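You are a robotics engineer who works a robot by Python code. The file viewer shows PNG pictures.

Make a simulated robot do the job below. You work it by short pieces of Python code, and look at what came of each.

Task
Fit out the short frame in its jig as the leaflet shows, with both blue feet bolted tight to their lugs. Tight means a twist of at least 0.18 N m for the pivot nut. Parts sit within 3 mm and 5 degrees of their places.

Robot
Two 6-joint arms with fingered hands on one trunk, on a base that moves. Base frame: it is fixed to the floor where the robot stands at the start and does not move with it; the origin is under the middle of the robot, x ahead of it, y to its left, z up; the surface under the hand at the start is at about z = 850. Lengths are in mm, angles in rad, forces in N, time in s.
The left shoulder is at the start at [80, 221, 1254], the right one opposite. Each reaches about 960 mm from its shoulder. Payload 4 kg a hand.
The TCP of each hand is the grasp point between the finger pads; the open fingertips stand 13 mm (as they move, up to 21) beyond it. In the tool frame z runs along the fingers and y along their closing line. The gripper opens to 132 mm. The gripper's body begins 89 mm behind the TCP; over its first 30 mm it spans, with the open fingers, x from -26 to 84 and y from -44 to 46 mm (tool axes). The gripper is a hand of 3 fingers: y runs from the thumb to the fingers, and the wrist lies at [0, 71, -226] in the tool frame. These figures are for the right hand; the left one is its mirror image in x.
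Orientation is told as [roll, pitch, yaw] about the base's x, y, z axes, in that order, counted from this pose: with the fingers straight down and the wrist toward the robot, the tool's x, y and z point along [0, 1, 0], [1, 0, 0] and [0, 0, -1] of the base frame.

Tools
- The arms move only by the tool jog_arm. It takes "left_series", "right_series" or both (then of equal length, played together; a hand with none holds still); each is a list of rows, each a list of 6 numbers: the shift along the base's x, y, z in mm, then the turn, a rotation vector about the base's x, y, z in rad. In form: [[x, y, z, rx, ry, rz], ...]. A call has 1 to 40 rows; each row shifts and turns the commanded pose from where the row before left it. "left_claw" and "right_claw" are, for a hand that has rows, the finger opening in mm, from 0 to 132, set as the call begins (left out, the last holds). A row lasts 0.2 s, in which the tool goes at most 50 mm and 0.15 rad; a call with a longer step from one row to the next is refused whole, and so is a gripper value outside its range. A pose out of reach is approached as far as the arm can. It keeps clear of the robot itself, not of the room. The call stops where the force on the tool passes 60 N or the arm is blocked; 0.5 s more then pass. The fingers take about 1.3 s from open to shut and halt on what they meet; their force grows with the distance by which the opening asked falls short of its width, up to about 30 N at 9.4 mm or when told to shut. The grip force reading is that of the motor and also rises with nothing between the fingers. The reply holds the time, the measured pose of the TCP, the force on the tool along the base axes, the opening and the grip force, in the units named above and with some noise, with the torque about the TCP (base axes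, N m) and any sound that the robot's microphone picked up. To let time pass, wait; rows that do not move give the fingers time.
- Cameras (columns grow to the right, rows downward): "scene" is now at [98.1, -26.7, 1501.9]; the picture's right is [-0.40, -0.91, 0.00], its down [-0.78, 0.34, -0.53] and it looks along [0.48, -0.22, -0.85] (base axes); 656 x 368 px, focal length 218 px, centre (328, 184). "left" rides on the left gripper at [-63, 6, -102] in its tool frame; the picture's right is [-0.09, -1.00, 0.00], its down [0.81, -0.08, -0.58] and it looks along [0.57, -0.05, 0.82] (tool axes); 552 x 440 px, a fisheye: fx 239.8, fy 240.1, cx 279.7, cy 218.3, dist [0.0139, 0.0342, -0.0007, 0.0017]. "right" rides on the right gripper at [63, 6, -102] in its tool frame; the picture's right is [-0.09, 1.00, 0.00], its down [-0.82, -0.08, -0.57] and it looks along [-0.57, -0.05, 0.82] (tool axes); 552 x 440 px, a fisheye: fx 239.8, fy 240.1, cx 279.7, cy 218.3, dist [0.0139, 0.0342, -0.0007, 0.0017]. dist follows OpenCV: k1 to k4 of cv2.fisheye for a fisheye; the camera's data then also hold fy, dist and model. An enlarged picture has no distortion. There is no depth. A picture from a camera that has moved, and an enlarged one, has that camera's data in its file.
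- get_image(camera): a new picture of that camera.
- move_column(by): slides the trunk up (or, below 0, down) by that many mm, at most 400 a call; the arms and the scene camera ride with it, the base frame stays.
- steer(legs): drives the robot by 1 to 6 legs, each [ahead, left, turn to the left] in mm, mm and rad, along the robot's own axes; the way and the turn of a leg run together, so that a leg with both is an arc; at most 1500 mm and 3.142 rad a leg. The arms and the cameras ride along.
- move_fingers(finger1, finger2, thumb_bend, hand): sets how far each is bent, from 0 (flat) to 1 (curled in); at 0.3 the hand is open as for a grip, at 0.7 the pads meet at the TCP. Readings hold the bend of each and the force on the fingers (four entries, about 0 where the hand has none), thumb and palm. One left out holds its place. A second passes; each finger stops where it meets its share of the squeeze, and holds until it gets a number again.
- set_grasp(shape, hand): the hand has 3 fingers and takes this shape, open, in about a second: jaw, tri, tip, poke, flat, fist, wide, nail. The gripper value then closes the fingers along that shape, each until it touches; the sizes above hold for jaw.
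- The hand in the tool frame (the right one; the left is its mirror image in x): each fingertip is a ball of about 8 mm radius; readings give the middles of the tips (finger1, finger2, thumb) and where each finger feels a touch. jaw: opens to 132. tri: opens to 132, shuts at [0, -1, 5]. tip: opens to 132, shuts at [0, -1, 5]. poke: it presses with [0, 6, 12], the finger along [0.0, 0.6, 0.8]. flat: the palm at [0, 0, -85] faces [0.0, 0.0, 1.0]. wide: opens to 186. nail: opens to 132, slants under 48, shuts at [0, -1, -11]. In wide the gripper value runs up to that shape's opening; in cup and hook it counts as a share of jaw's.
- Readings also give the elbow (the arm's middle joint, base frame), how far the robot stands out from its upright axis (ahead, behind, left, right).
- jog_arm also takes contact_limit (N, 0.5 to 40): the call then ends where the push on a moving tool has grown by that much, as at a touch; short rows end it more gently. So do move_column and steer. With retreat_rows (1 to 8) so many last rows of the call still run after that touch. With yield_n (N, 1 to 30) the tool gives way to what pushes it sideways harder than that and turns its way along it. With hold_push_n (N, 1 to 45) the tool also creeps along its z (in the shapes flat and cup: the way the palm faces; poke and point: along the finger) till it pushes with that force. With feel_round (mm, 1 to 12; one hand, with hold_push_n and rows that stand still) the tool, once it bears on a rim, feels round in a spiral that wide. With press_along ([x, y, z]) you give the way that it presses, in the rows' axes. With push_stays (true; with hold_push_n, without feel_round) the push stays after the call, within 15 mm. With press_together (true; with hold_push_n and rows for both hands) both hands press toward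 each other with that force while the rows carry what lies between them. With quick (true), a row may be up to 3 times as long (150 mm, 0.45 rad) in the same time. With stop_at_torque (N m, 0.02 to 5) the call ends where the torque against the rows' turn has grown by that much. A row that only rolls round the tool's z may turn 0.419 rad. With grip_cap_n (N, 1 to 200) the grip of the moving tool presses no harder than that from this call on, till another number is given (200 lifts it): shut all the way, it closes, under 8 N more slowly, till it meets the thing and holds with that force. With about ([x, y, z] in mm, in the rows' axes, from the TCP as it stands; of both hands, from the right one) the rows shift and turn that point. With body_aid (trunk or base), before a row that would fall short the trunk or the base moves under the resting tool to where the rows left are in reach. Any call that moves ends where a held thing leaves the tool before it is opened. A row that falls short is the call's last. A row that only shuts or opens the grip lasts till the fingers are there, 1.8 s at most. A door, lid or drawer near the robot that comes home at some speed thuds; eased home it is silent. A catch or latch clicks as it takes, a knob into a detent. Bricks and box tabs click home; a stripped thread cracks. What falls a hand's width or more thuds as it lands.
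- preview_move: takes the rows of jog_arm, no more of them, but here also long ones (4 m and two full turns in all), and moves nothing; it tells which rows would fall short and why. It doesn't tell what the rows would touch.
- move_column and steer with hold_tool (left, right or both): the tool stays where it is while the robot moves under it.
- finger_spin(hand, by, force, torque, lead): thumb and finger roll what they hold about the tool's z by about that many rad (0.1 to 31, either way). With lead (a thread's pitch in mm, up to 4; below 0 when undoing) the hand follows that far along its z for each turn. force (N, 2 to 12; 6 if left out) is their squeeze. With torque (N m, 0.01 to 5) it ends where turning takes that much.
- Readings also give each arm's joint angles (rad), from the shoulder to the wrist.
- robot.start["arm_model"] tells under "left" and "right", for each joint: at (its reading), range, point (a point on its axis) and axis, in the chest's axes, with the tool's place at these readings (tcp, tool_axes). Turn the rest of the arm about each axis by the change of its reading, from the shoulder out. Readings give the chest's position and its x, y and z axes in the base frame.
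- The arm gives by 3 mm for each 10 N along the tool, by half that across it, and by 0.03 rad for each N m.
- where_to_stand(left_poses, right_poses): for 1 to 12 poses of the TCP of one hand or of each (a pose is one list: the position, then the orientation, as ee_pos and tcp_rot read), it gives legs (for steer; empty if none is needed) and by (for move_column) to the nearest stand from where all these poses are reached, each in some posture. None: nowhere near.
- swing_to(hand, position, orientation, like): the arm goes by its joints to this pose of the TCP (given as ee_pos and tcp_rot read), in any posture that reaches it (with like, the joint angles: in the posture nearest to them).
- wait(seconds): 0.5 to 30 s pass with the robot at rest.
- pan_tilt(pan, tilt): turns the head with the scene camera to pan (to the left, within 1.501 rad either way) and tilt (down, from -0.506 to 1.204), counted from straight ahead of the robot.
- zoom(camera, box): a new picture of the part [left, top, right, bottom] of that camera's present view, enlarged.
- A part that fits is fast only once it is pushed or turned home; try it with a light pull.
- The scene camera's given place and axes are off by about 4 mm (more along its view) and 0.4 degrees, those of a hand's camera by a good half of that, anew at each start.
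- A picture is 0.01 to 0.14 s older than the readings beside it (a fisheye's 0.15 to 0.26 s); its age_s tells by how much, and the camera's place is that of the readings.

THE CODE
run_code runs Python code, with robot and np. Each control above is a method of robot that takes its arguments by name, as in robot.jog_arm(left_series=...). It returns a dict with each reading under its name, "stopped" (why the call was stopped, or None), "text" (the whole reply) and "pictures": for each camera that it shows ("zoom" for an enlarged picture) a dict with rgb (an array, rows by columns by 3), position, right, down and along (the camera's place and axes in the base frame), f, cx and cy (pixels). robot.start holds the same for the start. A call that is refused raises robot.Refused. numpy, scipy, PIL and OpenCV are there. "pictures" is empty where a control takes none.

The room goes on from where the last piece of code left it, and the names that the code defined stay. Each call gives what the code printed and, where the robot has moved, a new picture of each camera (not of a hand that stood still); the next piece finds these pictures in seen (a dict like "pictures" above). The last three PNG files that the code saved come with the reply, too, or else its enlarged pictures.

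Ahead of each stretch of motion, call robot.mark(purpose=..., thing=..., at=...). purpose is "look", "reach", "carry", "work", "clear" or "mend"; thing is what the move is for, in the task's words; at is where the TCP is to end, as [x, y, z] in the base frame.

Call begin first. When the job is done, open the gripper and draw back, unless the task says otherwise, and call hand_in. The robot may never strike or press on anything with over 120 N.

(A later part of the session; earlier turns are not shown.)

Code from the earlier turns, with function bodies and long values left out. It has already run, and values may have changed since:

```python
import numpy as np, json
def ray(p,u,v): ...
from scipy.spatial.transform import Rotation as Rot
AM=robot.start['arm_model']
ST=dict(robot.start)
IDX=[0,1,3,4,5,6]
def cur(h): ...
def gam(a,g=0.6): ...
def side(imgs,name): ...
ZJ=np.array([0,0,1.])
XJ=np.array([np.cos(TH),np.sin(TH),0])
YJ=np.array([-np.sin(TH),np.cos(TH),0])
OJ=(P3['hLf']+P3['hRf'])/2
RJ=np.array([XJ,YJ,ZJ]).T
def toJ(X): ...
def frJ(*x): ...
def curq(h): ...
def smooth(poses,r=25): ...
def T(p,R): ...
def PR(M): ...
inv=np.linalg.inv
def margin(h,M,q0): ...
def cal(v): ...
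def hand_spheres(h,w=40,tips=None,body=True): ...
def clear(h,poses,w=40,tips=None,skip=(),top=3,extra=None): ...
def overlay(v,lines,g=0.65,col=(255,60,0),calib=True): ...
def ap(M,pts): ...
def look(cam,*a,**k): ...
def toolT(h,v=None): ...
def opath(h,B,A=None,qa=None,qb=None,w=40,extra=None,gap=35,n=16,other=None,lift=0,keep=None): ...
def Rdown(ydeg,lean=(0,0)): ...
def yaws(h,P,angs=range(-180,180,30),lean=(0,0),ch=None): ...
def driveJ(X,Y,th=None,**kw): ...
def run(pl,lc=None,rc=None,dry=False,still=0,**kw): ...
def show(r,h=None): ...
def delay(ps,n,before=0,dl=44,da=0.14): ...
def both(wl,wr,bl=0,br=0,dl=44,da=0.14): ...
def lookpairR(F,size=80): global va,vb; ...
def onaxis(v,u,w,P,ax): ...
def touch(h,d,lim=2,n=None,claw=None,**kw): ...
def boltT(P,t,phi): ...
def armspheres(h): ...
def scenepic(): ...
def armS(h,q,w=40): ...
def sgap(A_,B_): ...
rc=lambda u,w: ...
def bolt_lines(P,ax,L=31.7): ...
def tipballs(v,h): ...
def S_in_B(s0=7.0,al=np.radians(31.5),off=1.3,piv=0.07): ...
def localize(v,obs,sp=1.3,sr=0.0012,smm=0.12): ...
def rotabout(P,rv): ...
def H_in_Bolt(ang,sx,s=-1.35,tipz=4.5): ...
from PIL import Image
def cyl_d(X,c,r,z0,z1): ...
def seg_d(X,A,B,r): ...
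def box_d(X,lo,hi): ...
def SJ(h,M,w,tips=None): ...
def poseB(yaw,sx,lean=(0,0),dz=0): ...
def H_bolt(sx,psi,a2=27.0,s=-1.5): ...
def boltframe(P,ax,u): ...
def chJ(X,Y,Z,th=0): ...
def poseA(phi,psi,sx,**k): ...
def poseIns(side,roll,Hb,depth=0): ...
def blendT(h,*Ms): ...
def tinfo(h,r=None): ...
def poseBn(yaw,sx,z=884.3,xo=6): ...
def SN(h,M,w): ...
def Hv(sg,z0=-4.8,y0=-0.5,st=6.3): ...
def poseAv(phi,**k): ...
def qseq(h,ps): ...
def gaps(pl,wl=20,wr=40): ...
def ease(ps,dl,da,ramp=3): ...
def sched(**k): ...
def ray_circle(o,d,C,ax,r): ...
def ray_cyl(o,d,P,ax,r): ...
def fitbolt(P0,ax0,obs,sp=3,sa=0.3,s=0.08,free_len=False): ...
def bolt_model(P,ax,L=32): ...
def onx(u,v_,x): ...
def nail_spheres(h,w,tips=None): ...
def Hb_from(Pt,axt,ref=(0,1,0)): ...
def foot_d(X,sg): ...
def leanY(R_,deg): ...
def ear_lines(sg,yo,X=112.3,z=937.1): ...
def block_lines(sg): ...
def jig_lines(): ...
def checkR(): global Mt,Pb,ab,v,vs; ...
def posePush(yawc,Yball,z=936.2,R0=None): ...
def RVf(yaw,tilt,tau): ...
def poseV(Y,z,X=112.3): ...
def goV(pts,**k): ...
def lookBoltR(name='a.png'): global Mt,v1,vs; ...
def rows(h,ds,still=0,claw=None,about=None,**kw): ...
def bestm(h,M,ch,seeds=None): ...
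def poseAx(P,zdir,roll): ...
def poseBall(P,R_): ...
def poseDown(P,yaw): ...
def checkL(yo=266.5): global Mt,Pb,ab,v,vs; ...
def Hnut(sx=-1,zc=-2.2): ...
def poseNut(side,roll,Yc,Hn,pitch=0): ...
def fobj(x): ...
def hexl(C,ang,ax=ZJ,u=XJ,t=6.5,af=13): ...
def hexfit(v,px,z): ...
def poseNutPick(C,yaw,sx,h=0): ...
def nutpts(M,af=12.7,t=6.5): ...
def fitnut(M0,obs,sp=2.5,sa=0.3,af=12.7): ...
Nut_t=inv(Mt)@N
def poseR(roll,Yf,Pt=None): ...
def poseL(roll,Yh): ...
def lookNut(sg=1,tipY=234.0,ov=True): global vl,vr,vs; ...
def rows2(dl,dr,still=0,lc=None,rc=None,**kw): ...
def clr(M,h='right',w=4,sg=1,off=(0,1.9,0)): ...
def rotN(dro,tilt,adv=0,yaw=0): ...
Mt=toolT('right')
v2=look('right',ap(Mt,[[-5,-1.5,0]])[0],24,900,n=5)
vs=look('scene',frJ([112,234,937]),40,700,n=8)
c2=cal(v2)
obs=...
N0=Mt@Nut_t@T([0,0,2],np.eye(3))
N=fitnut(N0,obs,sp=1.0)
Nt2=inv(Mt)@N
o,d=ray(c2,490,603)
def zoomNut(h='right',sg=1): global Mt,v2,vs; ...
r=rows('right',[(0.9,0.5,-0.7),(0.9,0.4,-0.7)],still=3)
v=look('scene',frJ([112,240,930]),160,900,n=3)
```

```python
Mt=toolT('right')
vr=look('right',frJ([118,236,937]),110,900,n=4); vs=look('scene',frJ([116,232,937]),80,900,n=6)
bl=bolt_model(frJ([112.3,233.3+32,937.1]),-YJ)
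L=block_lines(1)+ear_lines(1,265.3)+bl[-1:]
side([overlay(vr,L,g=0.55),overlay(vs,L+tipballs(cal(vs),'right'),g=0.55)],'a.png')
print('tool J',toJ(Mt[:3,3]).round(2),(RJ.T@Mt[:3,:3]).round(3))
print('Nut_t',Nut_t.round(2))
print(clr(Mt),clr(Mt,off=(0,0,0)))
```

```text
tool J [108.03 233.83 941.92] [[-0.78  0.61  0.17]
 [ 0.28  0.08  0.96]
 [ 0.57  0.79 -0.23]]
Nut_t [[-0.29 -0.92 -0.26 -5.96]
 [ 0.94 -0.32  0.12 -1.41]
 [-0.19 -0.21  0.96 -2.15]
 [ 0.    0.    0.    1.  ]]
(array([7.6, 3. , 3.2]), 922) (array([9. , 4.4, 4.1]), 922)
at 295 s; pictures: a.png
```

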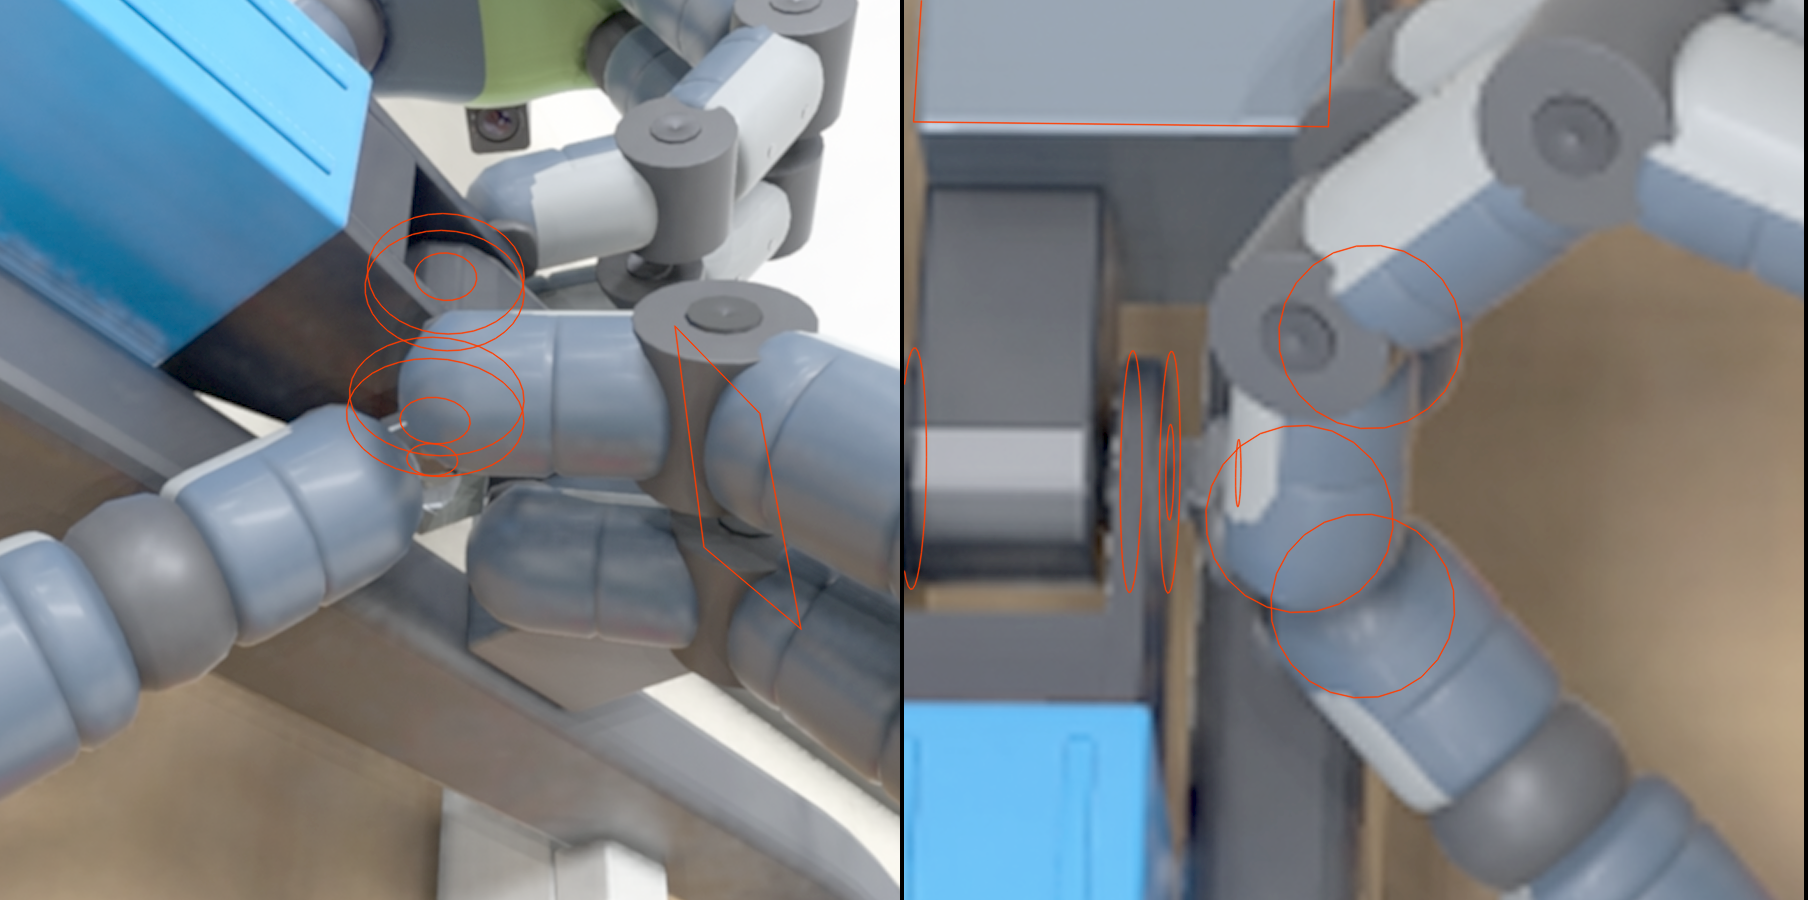

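```python
def tri2(obs):
    A=np.zeros((3,3));b=np.zeros(3); rs=[ray(v,*p) for v,p in obs]
    for o,d in rs: Pm=np.eye(3)-np.outer(d,d); A+=Pm; b+=Pm@o
    X=np.linalg.solve(A,b); return X,[round(float(np.linalg.norm(np.cross(X-o,d))),2) for o,d in rs]
cr,cs=cal(vr),cal(vs)
Mi=inv(Mt)
X,e=tri2([(cr,(724,314)),(cs,(395,340))]); print('DIP1 cap',ap(Mi,[X])[0].round(1),e)
# with x known ~ 12+9.5
for name,px,xx in (('DIP1',(724,314),21),('DIP1',(724,314),22),('thumb IP',(150,590),0),('thumb ball',(340,490),0.5),('f2 ball',(533,550),-11.6)):
    o,d=ray(cr,*px); o=ap(Mi,[o])[0]; d=Mi[:3,:3]@d; print(name,(o+d*(xx-o[0])/d[0]).round(1))
for name,px,xx in (('DIP1',(395,340),21),('PIP1',(670,135),23),('thumb IP',(622,805),0)):
    o,d=ray(cs,*px); o=ap(Mi,[o-YJ*1.0])[0]; d=Mi[:3,:3]@d; print(name,(o+d*(xx-o[0])/d[0]).round(1))
print(nail_spheres('right',4)[:42].round(1))
```

```text
DIP1 cap [ 19.4  26.5 -16.8] [0.11, 0.11]
DIP1 [ 21.   25.8 -20.1]
DIP1 [ 22.   25.3 -22. ]
thumb IP [  0.  -26.8 -25.6]
thumb ball [  0.5 -10.1 -12.6]
f2 ball [-11.6   9.4  -9.7]
DIP1 [ 21.   27.4 -18.5]
PIP1 [ 23.   49.3 -45.5]
thumb IP [  0.  -28.6 -25.9]
[[ 12.   10.  -11.    8. ]
 [ 12.   14.1 -13.5   8.3]
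 [ 12.   18.2 -16.    8.6]
 [ 12.   22.3 -18.5   8.9]
 [ 12.   26.4 -21.    9.2]
 [ 12.   30.5 -23.5  10. ]
 [ 12.   33.9 -29.   10.2]
 [ 12.   37.3 -34.5  10.4]
 [ 12.   40.7 -40.   10.6]
 [ 12.   44.1 -45.5  10.8]
 [ 12.   47.5 -51.   12. ]
 [ 12.   43.6 -61.2  12.2]
 [ 12.   39.8 -71.5  12.5]
 [ 12.   35.9 -81.8  12.8]
 [-12.   10.  -11.    8. ]
 [-12.   14.1 -13.5   8.3]
 [-12.   18.2 -16.    8.6]
 [-12.   22.3 -18.5   8.9]
 [-12.   26.4 -21.    9.2]
 [-12.   30.5 -23.5  10. ]
 [-12.   33.9 -29.   10.2]
 [-12.   37.3 -34.5  10.4]
 [-12.   40.7 -40.   10.6]
 [-12.   44.1 -45.5  10.8]
 [-12.   47.5 -51.   12. ]
 [-12.   43.6 -61.2  12.2]
 [-12.   39.8 -71.5  12.5]
 [-12.   35.9 -81.8  12.8]
 [  0.  -10.  -12.    8.7]
 [  0.  -13.3 -14.9   8.8]
 [  0.  -16.6 -17.8   8.9]
 [  0.  -19.9 -20.7   9.1]
 [  0.  -23.2 -23.6   9.2]
 [  0.  -26.5 -26.5   9.5]
 [  0.  -31.5 -30.8   9.8]
 [  0.  -36.5 -35.1  10.1]
 [  0.  -41.5 -39.4  10.4]
 [  0.  -46.5 -43.7  10.7]
 [  0.  -51.5 -48.   12. ]
 [  0.  -47.1 -59.   12.2]
 [  0.  -42.8 -70.   12.5]
 [  0.  -38.4 -81.   12.8]]
at 295 s; pictures: none, as the robot has not moved
```

```python
def nailS(h,tips):
    """spheres of the nail shape from the tip readings"""
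    S=[]
    for k,tp in enumerate(tips):
        tp=np.array(tp,float)
        if k<2:
            a=np.radians(np.interp(tp[1],[5,10.3,32],[15,20,40])); dip=tp+22.4*np.array([0,np.cos(a),-np.sin(a)]); pip=np.array([tp[0],49+0.45*(tp[1]-5),-45.5-0.25*(tp[1]-5)]); base=np.array([tp[0],32,-92.]); rr=((8,8.3),(8.8,10),(11.5,13))
        else:
            a=np.radians(np.interp(-tp[1],[8,32],[37,50])); dip=tp+22.6*np.array([0,-np.cos(a),-np.sin(a)]); pip=np.array([0,tp[1]*0.8-43.5,-48.]); base=np.array([0,-34,-92.]); rr=((8.5,8.7),(9,10.5),(12,13))
        P=[tp,dip,pip,base]
        for i,n in enumerate((5,5,4)):
            for s in np.linspace(0,1,n,endpoint=False): S.append(np.r_[P[i]+(P[i+1]-P[i])*s,rr[i][0]+(rr[i][1]-rr[i][0])*s])
    return np.vstack([S,hand_spheres(h,4)[42:]])
def clrS(M,S,sg=1,off=(0,0,0)):
    X=(ap(M,S[:,:3])-OJ)@RJ+np.array(off); d=foot_d(X,sg)-S[:,3]
    return np.array([d[:14].min(),d[14:28].min(),d[28:42].min()]),(X[42:,2]-S[42:,3]).min()
Sn=nailS('right',ST['right_fingertips'])
print(clrS(Mt,Sn),clrS(Mt,Sn,off=(0,1.0,0)))
# nut seated in the nails: front face middle in the tool frame
piv=np.array([-6.2,-1.0,-1.8])
def poseN(beta,pitch,prot,Yf=233.8,lift=0):
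    R0=poseAx([0,0,0],[0,1,0],beta)[:3,:3]
    R_=R0@Rot.from_rotvec([0,-np.radians(pitch),0]).as_matrix()@Rot.from_rotvec([np.radians(lift),0,0]).as_matrix()
    return T(frJ([112.3,Yf-prot,937.1])-R_@piv,R_)
for prot in(3.3,5):
  for beta in(35,45,55,65):
    print(prot,beta,[ (pitch,clrS(poseN(beta,pitch,prot),Sn)[0].round(1).tolist()) for pitch in(-10,0,10,20)])
print((RJ.T@poseN(53,17,5)[:3,:3]).round(2))
```

```text
(array([7.88, 1.65, 4.19]), np.float64(922.440974331594)) (array([6.96, 0.88, 3.63]), np.float64(922.440974331594))
3.3 35 [(-10, [9.2, -2.1, 4.0]), (0, [9.5, -0.6, 5.2]), (10, [10.0, 0.5, 6.4]), (20, [8.1, 1.3, 7.3])]
3.3 45 [(-10, [13.2, -1.6, 2.3]), (0, [13.1, -0.0, 3.0]), (10, [10.2, 1.4, 3.6]), (20, [7.2, 2.5, 3.8])]
3.3 55 [(-10, [15.5, -0.7, 1.0]), (0, [12.7, 1.2, 1.1]), (10, [9.5, 3.0, 1.2]), (20, [6.3, 4.5, 0.9])]
3.3 65 [(-10, [15.4, 1.1, -0.3]), (0, [12.4, 3.4, -0.2]), (10, [9.1, 5.5, -0.8]), (20, [5.7, 7.5, -1.4])]
5 35 [(-10, [10.4, -0.7, 5.2]), (0, [10.5, 0.8, 6.3]), (10, [10.7, 2.1, 7.2]), (20, [9.6, 2.8, 8.1])]
5 45 [(-10, [14.2, -0.0, 3.6]), (0, [14.7, 1.6, 4.2]), (10, [11.8, 2.9, 4.6]), (20, [8.7, 4.0, 4.9])]
5 55 [(-10, [17.2, 0.8, 2.1]), (0, [14.3, 2.6, 2.5]), (10, [11.2, 4.3, 2.3]), (20, [7.9, 5.9, 2.1])]
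5 65 [(-10, [17.1, 2.4, 1.0]), (0, [14.1, 4.5, 0.9]), (10, [10.8, 6.6, 0.7]), (20, [7.4, 8.5, -0.2])]
[[-0.76  0.6   0.23]
 [ 0.29 -0.    0.96]
 [ 0.58  0.8  -0.18]]
at 295 s; pictures: none, as the robot has not moved
```

```python
v1=look('right',frJ([112,246,940]),56,1000,n=6)
L=ear_lines(1,265.3)+bl[-1:]
side([gam(v1['rgb'],0.42)[:,50:950],overlay(v1,L,g=0.42)[:,50:950]],'a.png')
v2=look('right',ap(Mt,[[-6,-1,-2]])[0],22,900,n=6)
side([gam(v2['rgb'],0.6),overlay(v2,nutpts(Mt@Nut_t)+bl[-1:],g=0.6)],'b.png')
print(Nut_t, toJ(ap(Mt@Nut_t,[[0,0,-3.25],[0,0,3.25]])[0]),toJ(ap(Mt@Nut_t,[[0,0,3.25]])[0]))
```

```text
[[-0.29 -0.92 -0.26 -5.96]
 [ 0.94 -0.32  0.12 -1.41]
 [-0.19 -0.21  0.96 -2.15]
 [ 0.    0.    0.    1.  ]] [110.   227.23 938.82] [112.85 232.78 937.03]
at 295 s; pictures: a.png, b.png
```

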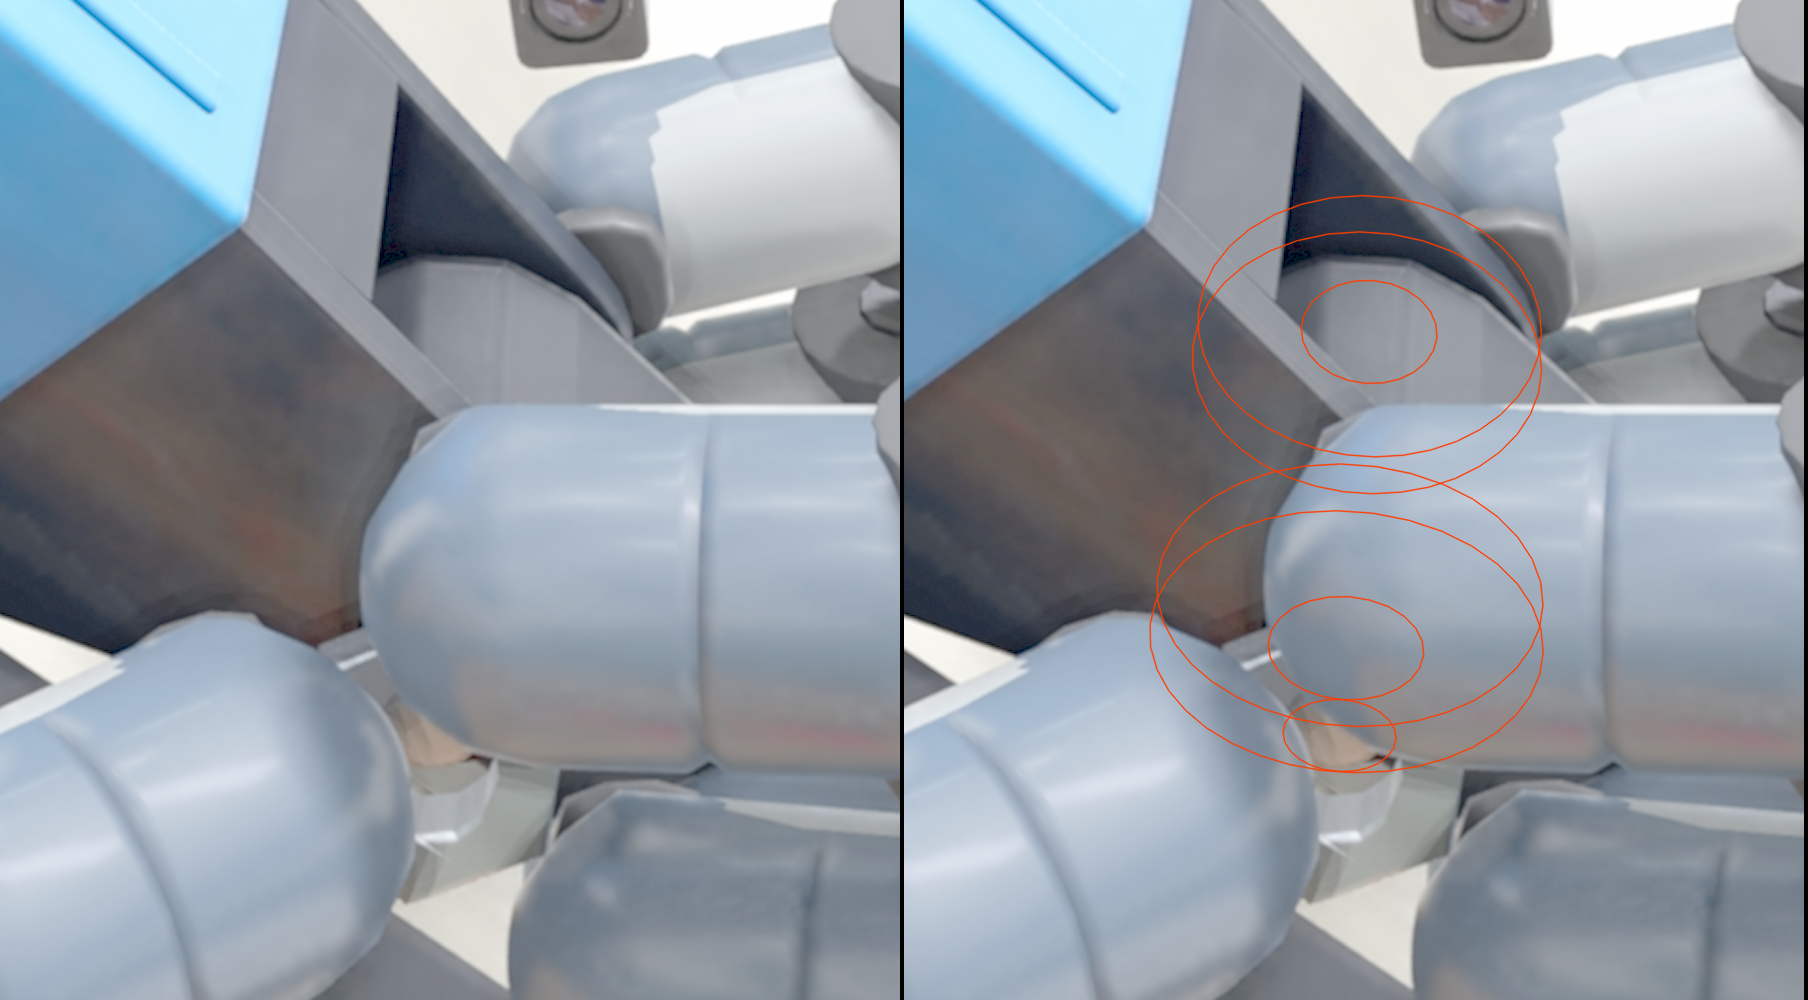

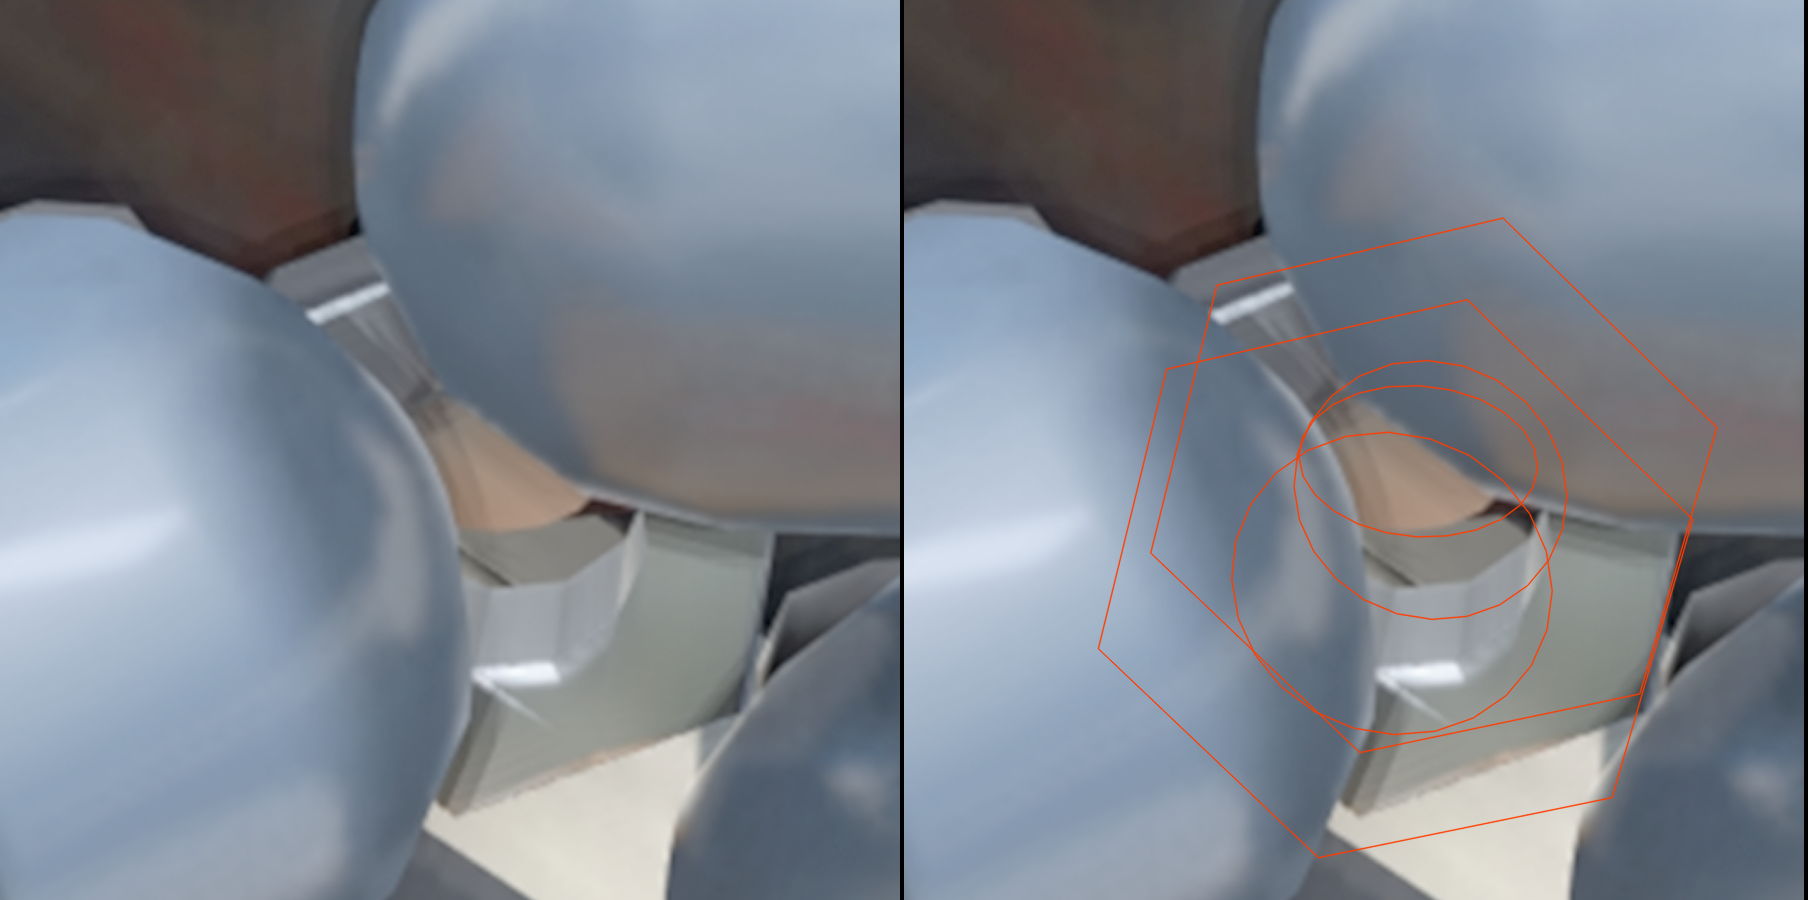

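```python
def ballpose(beta,gam_,used,back=8,Yf=234.0,h='right',sg=1,a=13.0):
    """two-pad pinch; used=+1: finger at x=+12"""
    tf=np.array([12.*used,a,5]); tt=np.array([0,-a,4.]); p=(tf-tt)/np.linalg.norm(tf-tt); c=(tf+tt)/2
    z=np.array([0,0,1.]); z=z-p*(z@p); z/=np.linalg.norm(z)
    b,g=np.radians(beta),np.radians(gam_)
    P=np.array([np.cos(b),0,np.sin(b)]); U=np.array([-np.sin(b),0,np.cos(b)]); N=np.array([0,sg,0.])
    Z=N*np.cos(g)-U*np.sin(g)
    R_=RJ@np.array([P,Z,np.cross(P,Z)]).T@np.array([p,z,np.cross(p,z)])
    return T(frJ([112.3,sg*(Yf-back),937.1])-R_@c,R_)
for used in(1,-1):
  S=hand_spheres('right',10,tips=[[12,13 if used>0 else 8,5],[-12,13 if used<0 else 8,5],[0,-13,4]])
  for back in(8,5.5):
    for beta in(10,20,28):
      print(used,back,beta,[(g,clrS(ballpose(beta,g,used,back),S)[0].round(1).tolist()) for g in(0,15,30,45,60)])
S=hand_spheres('right',10,tips=[[12,10.5,5],[-12,10.5,5],[0,-11.75,4]])
def chuck(beta,pitch,lift=0,back=8,Yf=234.):
    R_=poseAx([0,0,0],[0,1,0],beta)[:3,:3]; R_=Rot.from_rotvec(-XJ*np.radians(pitch)).as_matrix()@Rot.from_rotvec(-ZJ*np.radians(lift)).as_matrix()@R_
    return T(frJ([112.3,Yf,937.1])-R_@np.array([0,2.6,4.6+back]),R_)
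for beta in(20,25,30,35): print('chuck',beta,[(g,clrS(chuck(beta,g),S)[0].round(1).tolist()) for g in(0,5,10,15)])
```

```text
1 8 10 [(0, [-0.3, -8.1, 4.6]), (15, [-0.1, -6.8, 4.6]), (30, [0.0, -2.0, 4.6]), (45, [0.0, 2.2, 4.6]), (60, [-0.5, 6.3, 4.6])]
1 8 20 [(0, [0.2, -8.1, 2.1]), (15, [0.6, -6.8, 2.2]), (30, [0.9, -2.0, 2.2]), (45, [1.1, 2.3, 2.2]), (60, [1.1, 6.4, 2.2])]
1 8 28 [(0, [1.0, -8.1, -0.1]), (15, [1.5, -6.8, 0.4]), (30, [1.9, -2.0, 0.4]), (45, [2.3, 2.4, 0.4]), (60, [2.5, 6.6, 0.4])]
1 5.5 10 [(0, [-1.6, -8.3, 4.5]), (15, [-1.1, -8.0, 4.5]), (30, [-1.1, -4.5, 4.5]), (45, [-1.3, -0.3, 4.5]), (60, [-1.7, 4.0, 4.5])]
1 5.5 20 [(0, [-1.2, -8.3, 2.1]), (15, [-0.5, -8.0, 2.2]), (30, [-0.1, -4.5, 2.2]), (45, [0.1, -0.2, 2.2]), (60, [0.1, 4.1, 2.2])]
1 5.5 28 [(0, [-0.6, -8.3, -0.3]), (15, [0.4, -8.0, 0.4]), (30, [1.1, -4.5, 0.4]), (45, [1.6, 0.0, 0.4]), (60, [1.9, 4.4, 0.4])]
-1 8 10 [(0, [8.7, 0.0, 2.2]), (15, [4.1, 0.0, 4.0]), (30, [-0.7, -0.3, 4.6]), (45, [-5.5, -1.1, 4.6]), (60, [-8.0, -3.5, 4.6])]
-1 8 20 [(0, [8.1, 0.9, -0.5]), (15, [3.3, 1.1, 1.1]), (30, [-1.6, 1.2, 2.1]), (45, [-6.4, 0.8, 2.2]), (60, [-8.0, -0.0, 2.2])]
-1 8 28 [(0, [7.5, 1.9, -2.3]), (15, [2.6, 2.2, -1.0]), (30, [-2.4, 2.5, -0.0]), (45, [-7.2, 2.7, 0.4]), (60, [-8.0, 2.6, 0.4])]
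-1 5.5 10 [(0, [6.6, -1.1, 1.4]), (15, [2.2, -1.3, 3.5]), (30, [-2.1, -1.6, 4.5]), (45, [-5.6, -2.7, 4.5]), (60, [-8.0, -4.9, 4.5])]
-1 5.5 20 [(0, [5.8, -0.1, -1.6]), (15, [1.3, 0.1, 0.4]), (30, [-3.1, 0.1, 2.1]), (45, [-6.6, -0.3, 2.2]), (60, [-8.0, -0.8, 2.2])]
-1 5.5 28 [(0, [5.2, 1.0, -3.8]), (15, [0.4, 1.5, -1.9]), (30, [-4.2, 1.8, -0.2]), (45, [-7.6, 2.2, 0.4]), (60, [-8.0, 2.3, 0.4])]
chuck 20 [(0, [7.1, -1.5, 1.1]), (5, [6.0, -0.8, 2.3]), (10, [5.0, -0.0, 3.5]), (15, [3.9, 0.8, 4.6])]
chuck 25 [(0, [7.1, -0.4, -0.2]), (5, [6.0, 0.3, 1.0]), (10, [5.0, 1.0, 2.2]), (15, [3.9, 1.6, 3.5])]
chuck 30 [(0, [7.1, 0.7, -1.5]), (5, [6.0, 0.9, -0.2]), (10, [4.9, 1.0, 1.1]), (15, [3.9, 1.0, 2.4])]
chuck 35 [(0, [7.1, 0.4, -2.7]), (5, [6.0, 0.4, -1.4]), (10, [4.9, 0.5, -0.0]), (15, [3.8, 0.6, 1.3])]
at 295 s; pictures: none, as the robot has not moved
```

```python
piv=np.array([-4.8,-1.3,-1.8]); nax=np.array([-0.26,0.12,0.96])
for beta in(52,56,60,64):
  for lift in(-4,0,4):
    o=[]
    for pitch in(-8,-3,2,7):
        M=poseN(beta,pitch,3.2,233.8,lift); c=clrS(M,Sn)[0]; o.append((pitch,c[1:].round(1).tolist(),int(np.degrees(np.arccos((M[:3,:3]@nax)@YJ/np.linalg.norm(nax))))))
    print(beta,lift,o)
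print('pivot now',toJ(ap(Mt,[piv])[0]).round(2))
print((RJ.T@poseN(56,2,3.2,233.8,4)[:3,:3]).round(2))
```

```text
52 -4 [(-8, [0.0, -0.5], 12), (-3, [1.1, -0.3], 16), (2, [2.1, -0.2], 20), (7, [3.1, -0.1], 24)]
52 0 [(-8, [-1.4, 0.9], 9), (-3, [-0.5, 1.0], 13), (2, [0.4, 1.2], 18), (7, [1.3, 1.4], 23)]
52 4 [(-8, [-3.2, 1.9], 7), (-3, [-2.3, 2.4], 12), (2, [-1.4, 2.6], 17), (7, [-0.5, 2.8], 22)]
56 -4 [(-8, [0.5, -0.9], 12), (-3, [1.6, -0.8], 16), (2, [2.7, -0.8], 20), (7, [3.7, -0.8], 24)]
56 0 [(-8, [-1.1, 0.4], 9), (-3, [-0.0, 0.6], 13), (2, [1.0, 0.6], 18), (7, [1.9, 0.6], 23)]
56 4 [(-8, [-2.7, 1.4], 7), (-3, [-1.7, 1.8], 12), (2, [-0.8, 2.0], 17), (7, [0.1, 2.1], 22)]
60 -4 [(-8, [1.0, -1.2], 12), (-3, [2.2, -1.2], 16), (2, [3.3, -1.4], 20), (7, [4.4, -1.5], 24)]
60 0 [(-8, [-0.5, -0.1], 9), (-3, [0.6, 0.1], 13), (2, [1.7, 0.1], 18), (7, [2.7, -0.0], 23)]
60 4 [(-8, [-2.1, 1.0], 7), (-3, [-1.1, 1.2], 12), (2, [-0.0, 1.5], 17), (7, [1.0, 1.4], 22)]
64 -4 [(-8, [1.6, -1.7], 12), (-3, [2.9, -1.5], 16), (2, [4.1, -1.8], 20), (7, [5.2, -2.0], 24)]
64 0 [(-8, [0.2, -0.6], 9), (-3, [1.4, -0.4], 13), (2, [2.5, -0.3], 18), (7, [3.6, -0.6], 23)]
64 4 [(-8, [-1.2, 0.5], 7), (-3, [-0.1, 0.7], 12), (2, [1.0, 0.9], 17), (7, [2.0, 0.9], 22)]
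pivot now [110.65 230.68 938.58]
[[-0.83  0.56 -0.01]
 [ 0.03  0.07  1.  ]
 [ 0.56  0.83 -0.08]]
at 295 s; pictures: none, as the robot has not moved
```

```python
v=look('scene',frJ([130,120,870]),520,1100,n=2); Image.fromarray(gam(v['rgb'],0.7)).save('a.png')
q0=curq('right'); print(q0.round(2), np.array(AM['right']['range'])[IDX].round(2).tolist())
for P in([100,150],[200,160],[60,140]):
  for yaw in(-90,-70,-50,100,120,140):
    M=poseDown([P[0],P[1],874],yaw); c=[margin('right',M,s) for s in(q0,[0,0.5,0,1.3,0,-1.3,np.radians(-yaw)],[0,0.5,0,1.3,0,-1.3,np.radians(yaw)])]
    m,q=max(c,key=lambda k:k[0]); print(P,yaw,round(m,2),q[IDX].round(2))
for b,p in((26,5),(26,8)):
    m,q=margin('right',chuck(b,p),q0); print('chuck',b,p,round(m,2),q[IDX].round(2))
m,q=margin('right',ballpose(23,55,1),q0); print('ball',round(m,2),q[IDX].round(2))
```

```text
[-0.19  0.04  0.    1.46  0.8  -1.65 -0.85] [[-1.87, 1.87], [-0.46, 2.16], [0.03, 2.57], [-2.86, 2.86], [-2.01, 2.01], [-3.0, 3.0]]
[100, 150] -90 0.5 [-0.33  0.04  1.61  0.66 -1.42  1.88]
[100, 150] -70 0.37 [-0.32  0.1   1.53  0.7  -1.63  1.59]
[100, 150] -50 0.17 [-0.33  0.17  1.45  0.67 -1.84  1.32]
[100, 150] 100 0.11 [-0.64  0.19  1.42  2.49  1.9   1.92]
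[100, 150] 120 0.3 [-0.66  0.13  1.5   2.44  1.7   1.64]
[100, 150] 140 0.52 [-0.65  0.06  1.58 -0.68 -1.49 -1.78]
[200, 160] -90 0.63 [-0.29  0.31  1.25  0.68 -1.38  1.79]
[200, 160] -70 0.43 [-0.28  0.39  1.13  0.7  -1.58  1.49]
[200, 160] -50 0.25 [-0.29  0.48  1.    0.64 -1.75  1.2 ]
[200, 160] 100 0.27 [-0.54  0.47  1.01  2.49  1.74  1.92]
[200, 160] 120 0.45 [-0.55  0.38  1.14 -0.7  -1.56 -1.52]
[200, 160] 140 0.65 [-0.55  0.31  1.26 -0.67 -1.36 -1.82]
[60, 140] -90 0.39 [-0.34 -0.07  1.73  0.66 -1.42  1.89]
[60, 140] -70 0.37 [-0.33 -0.01  1.66  0.7  -1.64  1.61]
[60, 140] -50 0.16 [-0.34  0.06  1.58  0.68 -1.85  1.34]
[60, 140] 100 0.07 [-0.68  0.09  1.55  2.49  1.94  1.93]
[60, 140] 120 0.26 [-0.7   0.02  1.62  2.44  1.74  1.66]
[60, 140] 140 0.42 [-0.7  -0.04  1.7  -0.69 -1.53 -1.75]
chuck 26 5 0.08 [-0.11  0.28  0.96  1.02 -1.93 -0.84]
chuck 26 8 0.07 [-0.12  0.26  1.03  1.   -1.94 -0.78]
ball 0.25 [-0.3   0.01  1.68  0.85 -1.76  0.49]
at 295 s; pictures: a.png
```

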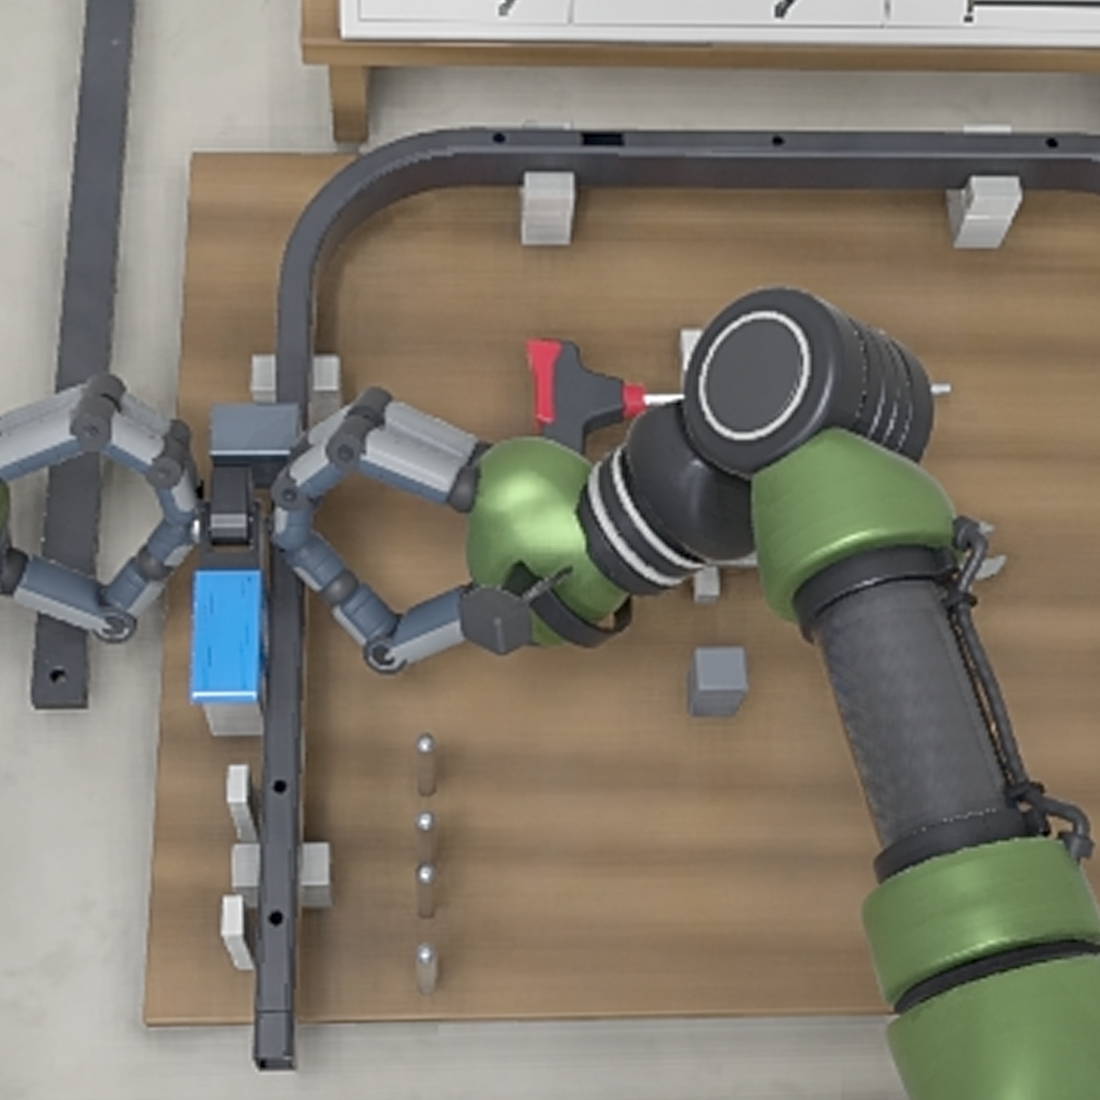

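```python
SET=[130,160]
Mset=poseDown([SET[0],SET[1],884],162)
m,qs=margin('right',Mset,[-0.65,0.06,0,1.58,-0.68,-1.3,-2.1]); print(m,qs.round(2))
p0,R0=cur('right')
A=(p0+RJ@np.array([-4,-32,8.]),R0)
ps=opath('right',PR(poseDown([SET[0],SET[1]-2,925],162)),A=A,qb=qs,w=10,gap=25)
path=smooth([(p0,R0),(p0+RJ@np.array([-1.5,-8,1.]),R0)]+ps[::3]+[PR(Mset)],r=15)
pl={'right':ease(path,30,0.125)}
print(len(pl['right']))
for k,(p,R_) in enumerate(pl['right']):
    M=T(p,R_); c,low=clrS(M,Sn); print(k,toJ(p).round(0),c.round(1),round(low))
print(clear('right',pl['right'],w=10))
print(run(pl,dry=True))
```

```text
0.5325974569925391 [-0.6   0.07  0.    1.59 -0.57 -1.25 -2.16]
25
0 [107. 234. 942.] [7.5 1.6 4. ] 922
1 [106. 228. 943.] [13.4  7.3  8.2] 923
2 [105. 213. 947.] [28.9 21.4 20.8] 927
3 [104. 197. 949.] [44.  35.3 35.3] 931
4 [105. 189. 948.] [48.  41.3 42.7] 934
5 [106. 184. 946.] [50.6 44.6 47.7] 936
6 [108. 179. 944.] [52.7 46.5 51.8] 940
7 [109. 176. 942.] [53.9 46.9 54.6] 943
8 [111. 174. 940.] [55.  46.2 57. ] 947
9 [112. 172. 938.] [55.7 44.9 58.6] 952
10 [114. 171. 935.] [56.5 43.2 59.9] 957
11 [115. 169. 934.] [56.8 41.7 60.8] 961
12 [117. 168. 932.] [56.6 40.2 61.5] 967
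13 [118. 167. 930.] [55.7 39.  61.9] 972
14 [120. 166. 929.] [55.1 38.4 62.2] 977
15 [122. 165. 928.] [54.8 38.3 62.3] 983
16 [123. 164. 927.] [55.  38.7 62.3] 987
17 [125. 163. 926.] [55.6 39.7 62.2] 992
18 [126. 162. 925.] [56.5 40.7 62.1] 996
19 [127. 161. 925.] [57.8 39.7 61.8] 1000
20 [128. 160. 925.] [59.3 39.4 61.6] 1003
21 [130. 158. 925.] [61.1 39.4 61.2] 1005
22 [130. 159. 906.] [55.1 33.3 58.6] 987
23 [130. 160. 890.] [49.2 27.5 57.9] 971
24 [130. 160. 884.] [47.8 25.3 57.6] 965
 clear right [('tubeL', (-5.3, 0, 32)), ('earL', (-4.5, 0, 28)), ('blockL', (-1.4, 0, 18))]
-5.3
 right: 24 rows, ik err 0.0000, margins [1.26 0.48 0.85 2.06 0.28 0.8 ], end q [-0.6   0.07  0.    1.59 -0.57 -1.25 -2.16], elbow zmin 1111
every row is in reach
True
at 295 s; pictures: scene
```

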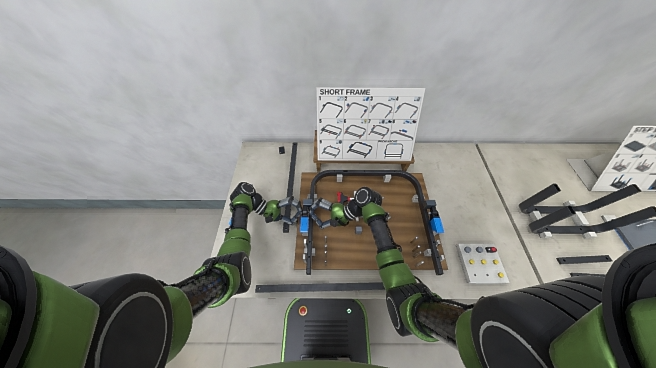

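```python
robot.mark(purpose='mend',thing='pivot nut (set down for a square grip)',at=frJ([130,160,864]).round(0).tolist())
r=run(pl)
tinfo('right')
r=rows('right',[(0,0,-8),(0,0,-6),(0,0,-3),(0,0,-2),(0,0,-2),(0,0,-1.5)],contact_limit=2.0)
tinfo('right')
Mt=toolT('right'); v2=look('right',ap(Mt,[[-6,-1,-2]])[0],40,900,n=3); Image.fromarray(gam(v2['rgb'],0.7)).save('a.png')
```

```text
right: 24 rows, ik err 0.0000, margins [1.26 0.48 0.85 2.06 0.28 0.8 ], end q [-0.6   0.07  0.    1.59 -0.57 -1.25 -2.16], elbow zmin 1111
t=300.2 stop=None
 right J[132.9, 161.7, 883.0] F(J)[0.6, -0.1, 0.1] T(J)[0.0, -0.01, -0.03] w 0.9 gf 5.0 q [-0.61, 0.08, 1.6, -0.57, -1.26, -2.15]
  right J [132.9 161.7 883. ]  miss(J) [ 2.9  1.7 -1. ] rot miss [-627. 1205.  527.]
  tipsJ [[150.8, 186.0, 862.9], [144.8, 207.6, 854.0], [163.9, 194.1, 852.5]] TCP [150.1 191.5 846.4]
   ['right_touch: [-, [-6.7, 5.2, -1.7], [-4.1, -8.6, -2.0]]'] tips [[11.9, 5.0, -11.7], [-11.6, 10.3, -10.3], [0.5, -9.7, -11.8]] F [0.1, 4.3, 0.0, 0.1, 4.2, 0.0]
t=302.1 stop=stopped in row 6 (right hand): the force on the tool changed by as much as was asked; the commanded pose now lies on the row's line, as far along as the tool got
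 right J[132.0, 160.4, 865.2] F(J)[0.7, 0.4, 0.5] T(J)[0.01, -0.05, 0.02] w 1.7 gf 5.5 q [-0.6, 0.08, 1.54, -0.58, -1.21, -2.12]
  >> stopped in row 6 (right hand): the force on the tool changed by as much as was asked; the commanded pose now lies on the row's line, as far along as the tool got
  tipsJ [[150.4, 184.7, 845.2], [146.5, 207.2, 836.8], [165.0, 193.1, 834.4]] TCP [149.7 190.1 828.7]
   ['right_touch: [-, [-7.2, 3.8, -3.5], [-3.6, -8.2, -1.6]]'] tips [[11.9, 5.0, -11.7], [-12.2, 8.7, -12.0], [0.1, -11.2, -12.3]] F [0.1, 4.6, 0.0, 0.1, 4.9, 0.0]
at 302 s; pictures: scene, right, a.png
```

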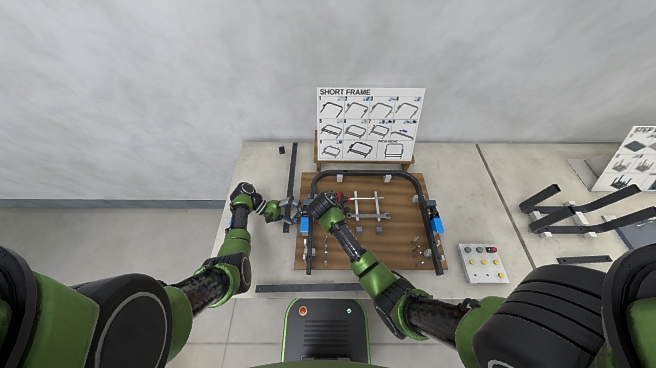

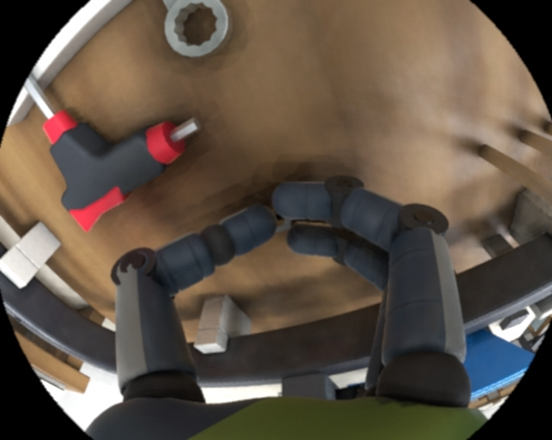

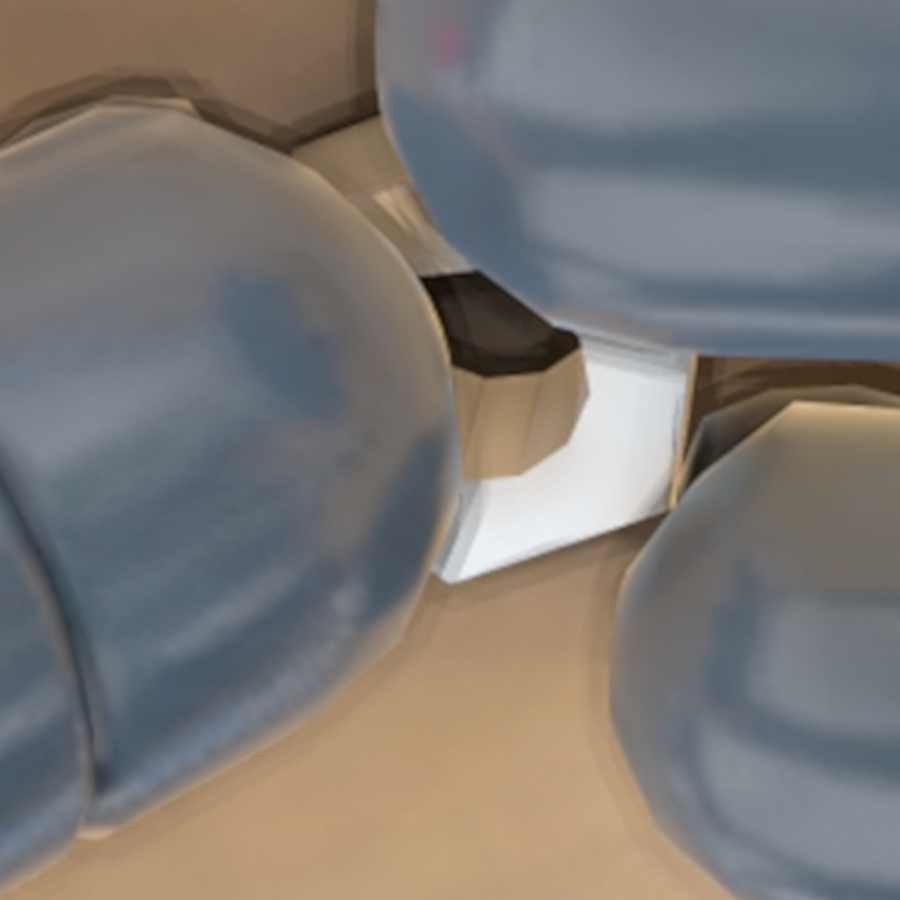

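```python
R0=np.array([[0,1,0],[1,0,0],[0,0,-1.]]).T
import types,dis
used={}
def names(co):
    s={i.argval for i in dis.get_instructions(co) if i.opname=='LOAD_GLOBAL'}
    for c_ in co.co_consts:
        if isinstance(c_,types.CodeType): s|=names(c_)
    return s
for n_,f_ in list(globals().items()):
    if isinstance(f_,types.FunctionType) and f_.__globals__ is globals():
        for g_ in names(f_.__code__):
            if g_ in globals() and not callable(globals()[g_]) and not isinstance(globals()[g_],types.ModuleType): used.setdefault(g_,[]).append(n_)
print({k:v[:3] for k,v in used.items()})
tinfo('right'); print((RJ.T@cur('right')[1]).round(3))
```

```text
{'R0': ['rpy2R', 'R2rpy'], 'AM': ['fk_chest', 'ik', 'check'], 'ST': ['chest', 'upd', 'cur'], 'IDX': ['fk', 'ik', 'show'], 'robot': ['mosaic', 'swingq', 'rows'], 'RJ': ['show', 'rows', 'toJ'], 'P3': ['pp', 'BA', 'setJ'], 'qg': ['qpath'], 'q0': ['qpath'], 'OJ': ['toJ', 'frJ', 'setJ'], 'ZJ': ['footframe', 'pickpose', 'footT'], 'FT': ['footT'], 'qa': ['qp'], 'qB': ['qp'], 'STAND': ['look', 'BA', 'cal'], 'SHEET': ['sheet', 'obs_sheet'], 'OBS': ['ob', 'BA'], 'SAMEZ': ['BA'], 'CAMS': ['BA'], 'PRI': ['BA'], 'SO': ['BA', 'cal'], 'FIX': ['BA'], 'CAL': ['BA', 'cal'], 'VN': ['cal'], 'XJ': ['setJ', 'lug_lines', 'lookpair'], 'TH': ['setJ', 'driveJ'], 'YJ': ['setJ', 'leanY', 'jig_lines'], 'BOX': ['clear', 'boxdist'], 'FW': ['foot_lines'], 'EI': ['foot_lines'], 'EO': ['foot_lines'], 'CT': ['toolT', 'fuse'], 'va': ['lookpair', 'lookpairR'], 'vb': ['lookpair', 'lookpairR'], '_K': ['fkv'], 'RF_final': ['lookpairR'], 'c_': ['rc'], 'BJ': ['poseB'], 'nJ': ['poseA', 'poseAv'], 'aJ': ['poseA', 'poseAv'], 'vJ': ['poseA', 'poseAv'], 'hdJ': ['poseA', 'poseAv'], 'SR': ['fobj'], 'qL_hold': ['fobj'], 'Mraw': ['onx'], 'pic': ['onx'], 'vs':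 ['checkR', 'lookBoltR', 'checkL'], 'ab': ['checkR', 'checkL'], 'Pb': ['checkR', 'checkL'], 'Mt': ['checkR', 'posePush', 'checkL'], 'BoltA_t': ['checkR'], 'v': ['checkR', 'checkL'], 'f1': ['posePush'], 'mV': ['poseV'], 'RV': ['poseV', 'goV'], 'dYb': ['goV'], 'v1': ['lookBoltR'], 'fb': ['poseBall'], 'BoltB_t': ['checkL'], 'NutF': ['poseR'], 'HEAD_T': ['poseL', 'lookNut'], 'vl': ['lookNut'], 'Nut_t': ['lookNut'], 'vr': ['lookNut'], 'ut': ['rotN'], 'Cn': ['rotN'], 'NutC_t': ['rotN'], 'v2': ['zoomNut'], 'piv': ['poseN']}
  tipsJ [[123.8, 150.5, 877.1], [127.9, 174.5, 877.3], [142.9, 156.6, 877.7]] TCP [132.3 160.2 865.4]
   ['right_touch: [-, [-7.2, 3.8, -3.5], [-3.6, -8.2, -1.6]]'] tips [[11.9, 5.0, -11.7], [-12.2, 8.7, -12.0], [0.1, -11.2, -12.3]] F [0.1, 4.6, 0.0, 0.1, 4.9, 0.0]
[[-0.31 -0.95  0.  ]
 [-0.95  0.31 -0.  ]
 [ 0.   -0.   -1.  ]]
at 302 s; pictures: none, as the robot has not moved
```

```python
r=rows('right',[(0,0,0),(0,0,2),(0,0,9),(0,0,10),(0,0,7)],claw=22)
r=show(robot.set_grasp(shape='jaw',hand='right'),'right')
tinfo('right')
vN=look('right',frJ([131,165,865]),40,900,n=4); vS=look('scene',frJ([131,165,865]),60,700,n=4)
side([gam(vN['rgb'],0.75),gam(vS['rgb'],0.7)],'a.png')
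```

```text
t=304.4 stop=None
 right J[133.3, 161.8, 893.1] F(J)[0.8, 0.4, 0.6] T(J)[-0.01, -0.0, 0.02] w 21.5 gf 0.1 q [-0.6, 0.07, 1.62, -0.57, -1.28, -2.17]
t=305.4 stop=None
 right J[133.1, 161.6, 892.9] F(J)[0.3, -0.2, 0.1] T(J)[0.02, 0.01, 0.01] w 130.2 gf 0.0 q [-0.6, 0.07, 1.62, -0.57, -1.28, -2.17]
  tipsJ [[62.2, 171.6, 887.1], [70.5, 195.0, 887.1], [203.1, 137.0, 889.9]] TCP [133.  161.  893.3]
   [] tips [[12.1, 70.6, 6.1], [-12.7, 70.0, 6.1], [0.9, -74.1, 3.4]] F [0.0, 0.0, 0.0, 0.1, 0.0, 0.0]
at 305 s; pictures: scene, right, a.png
```

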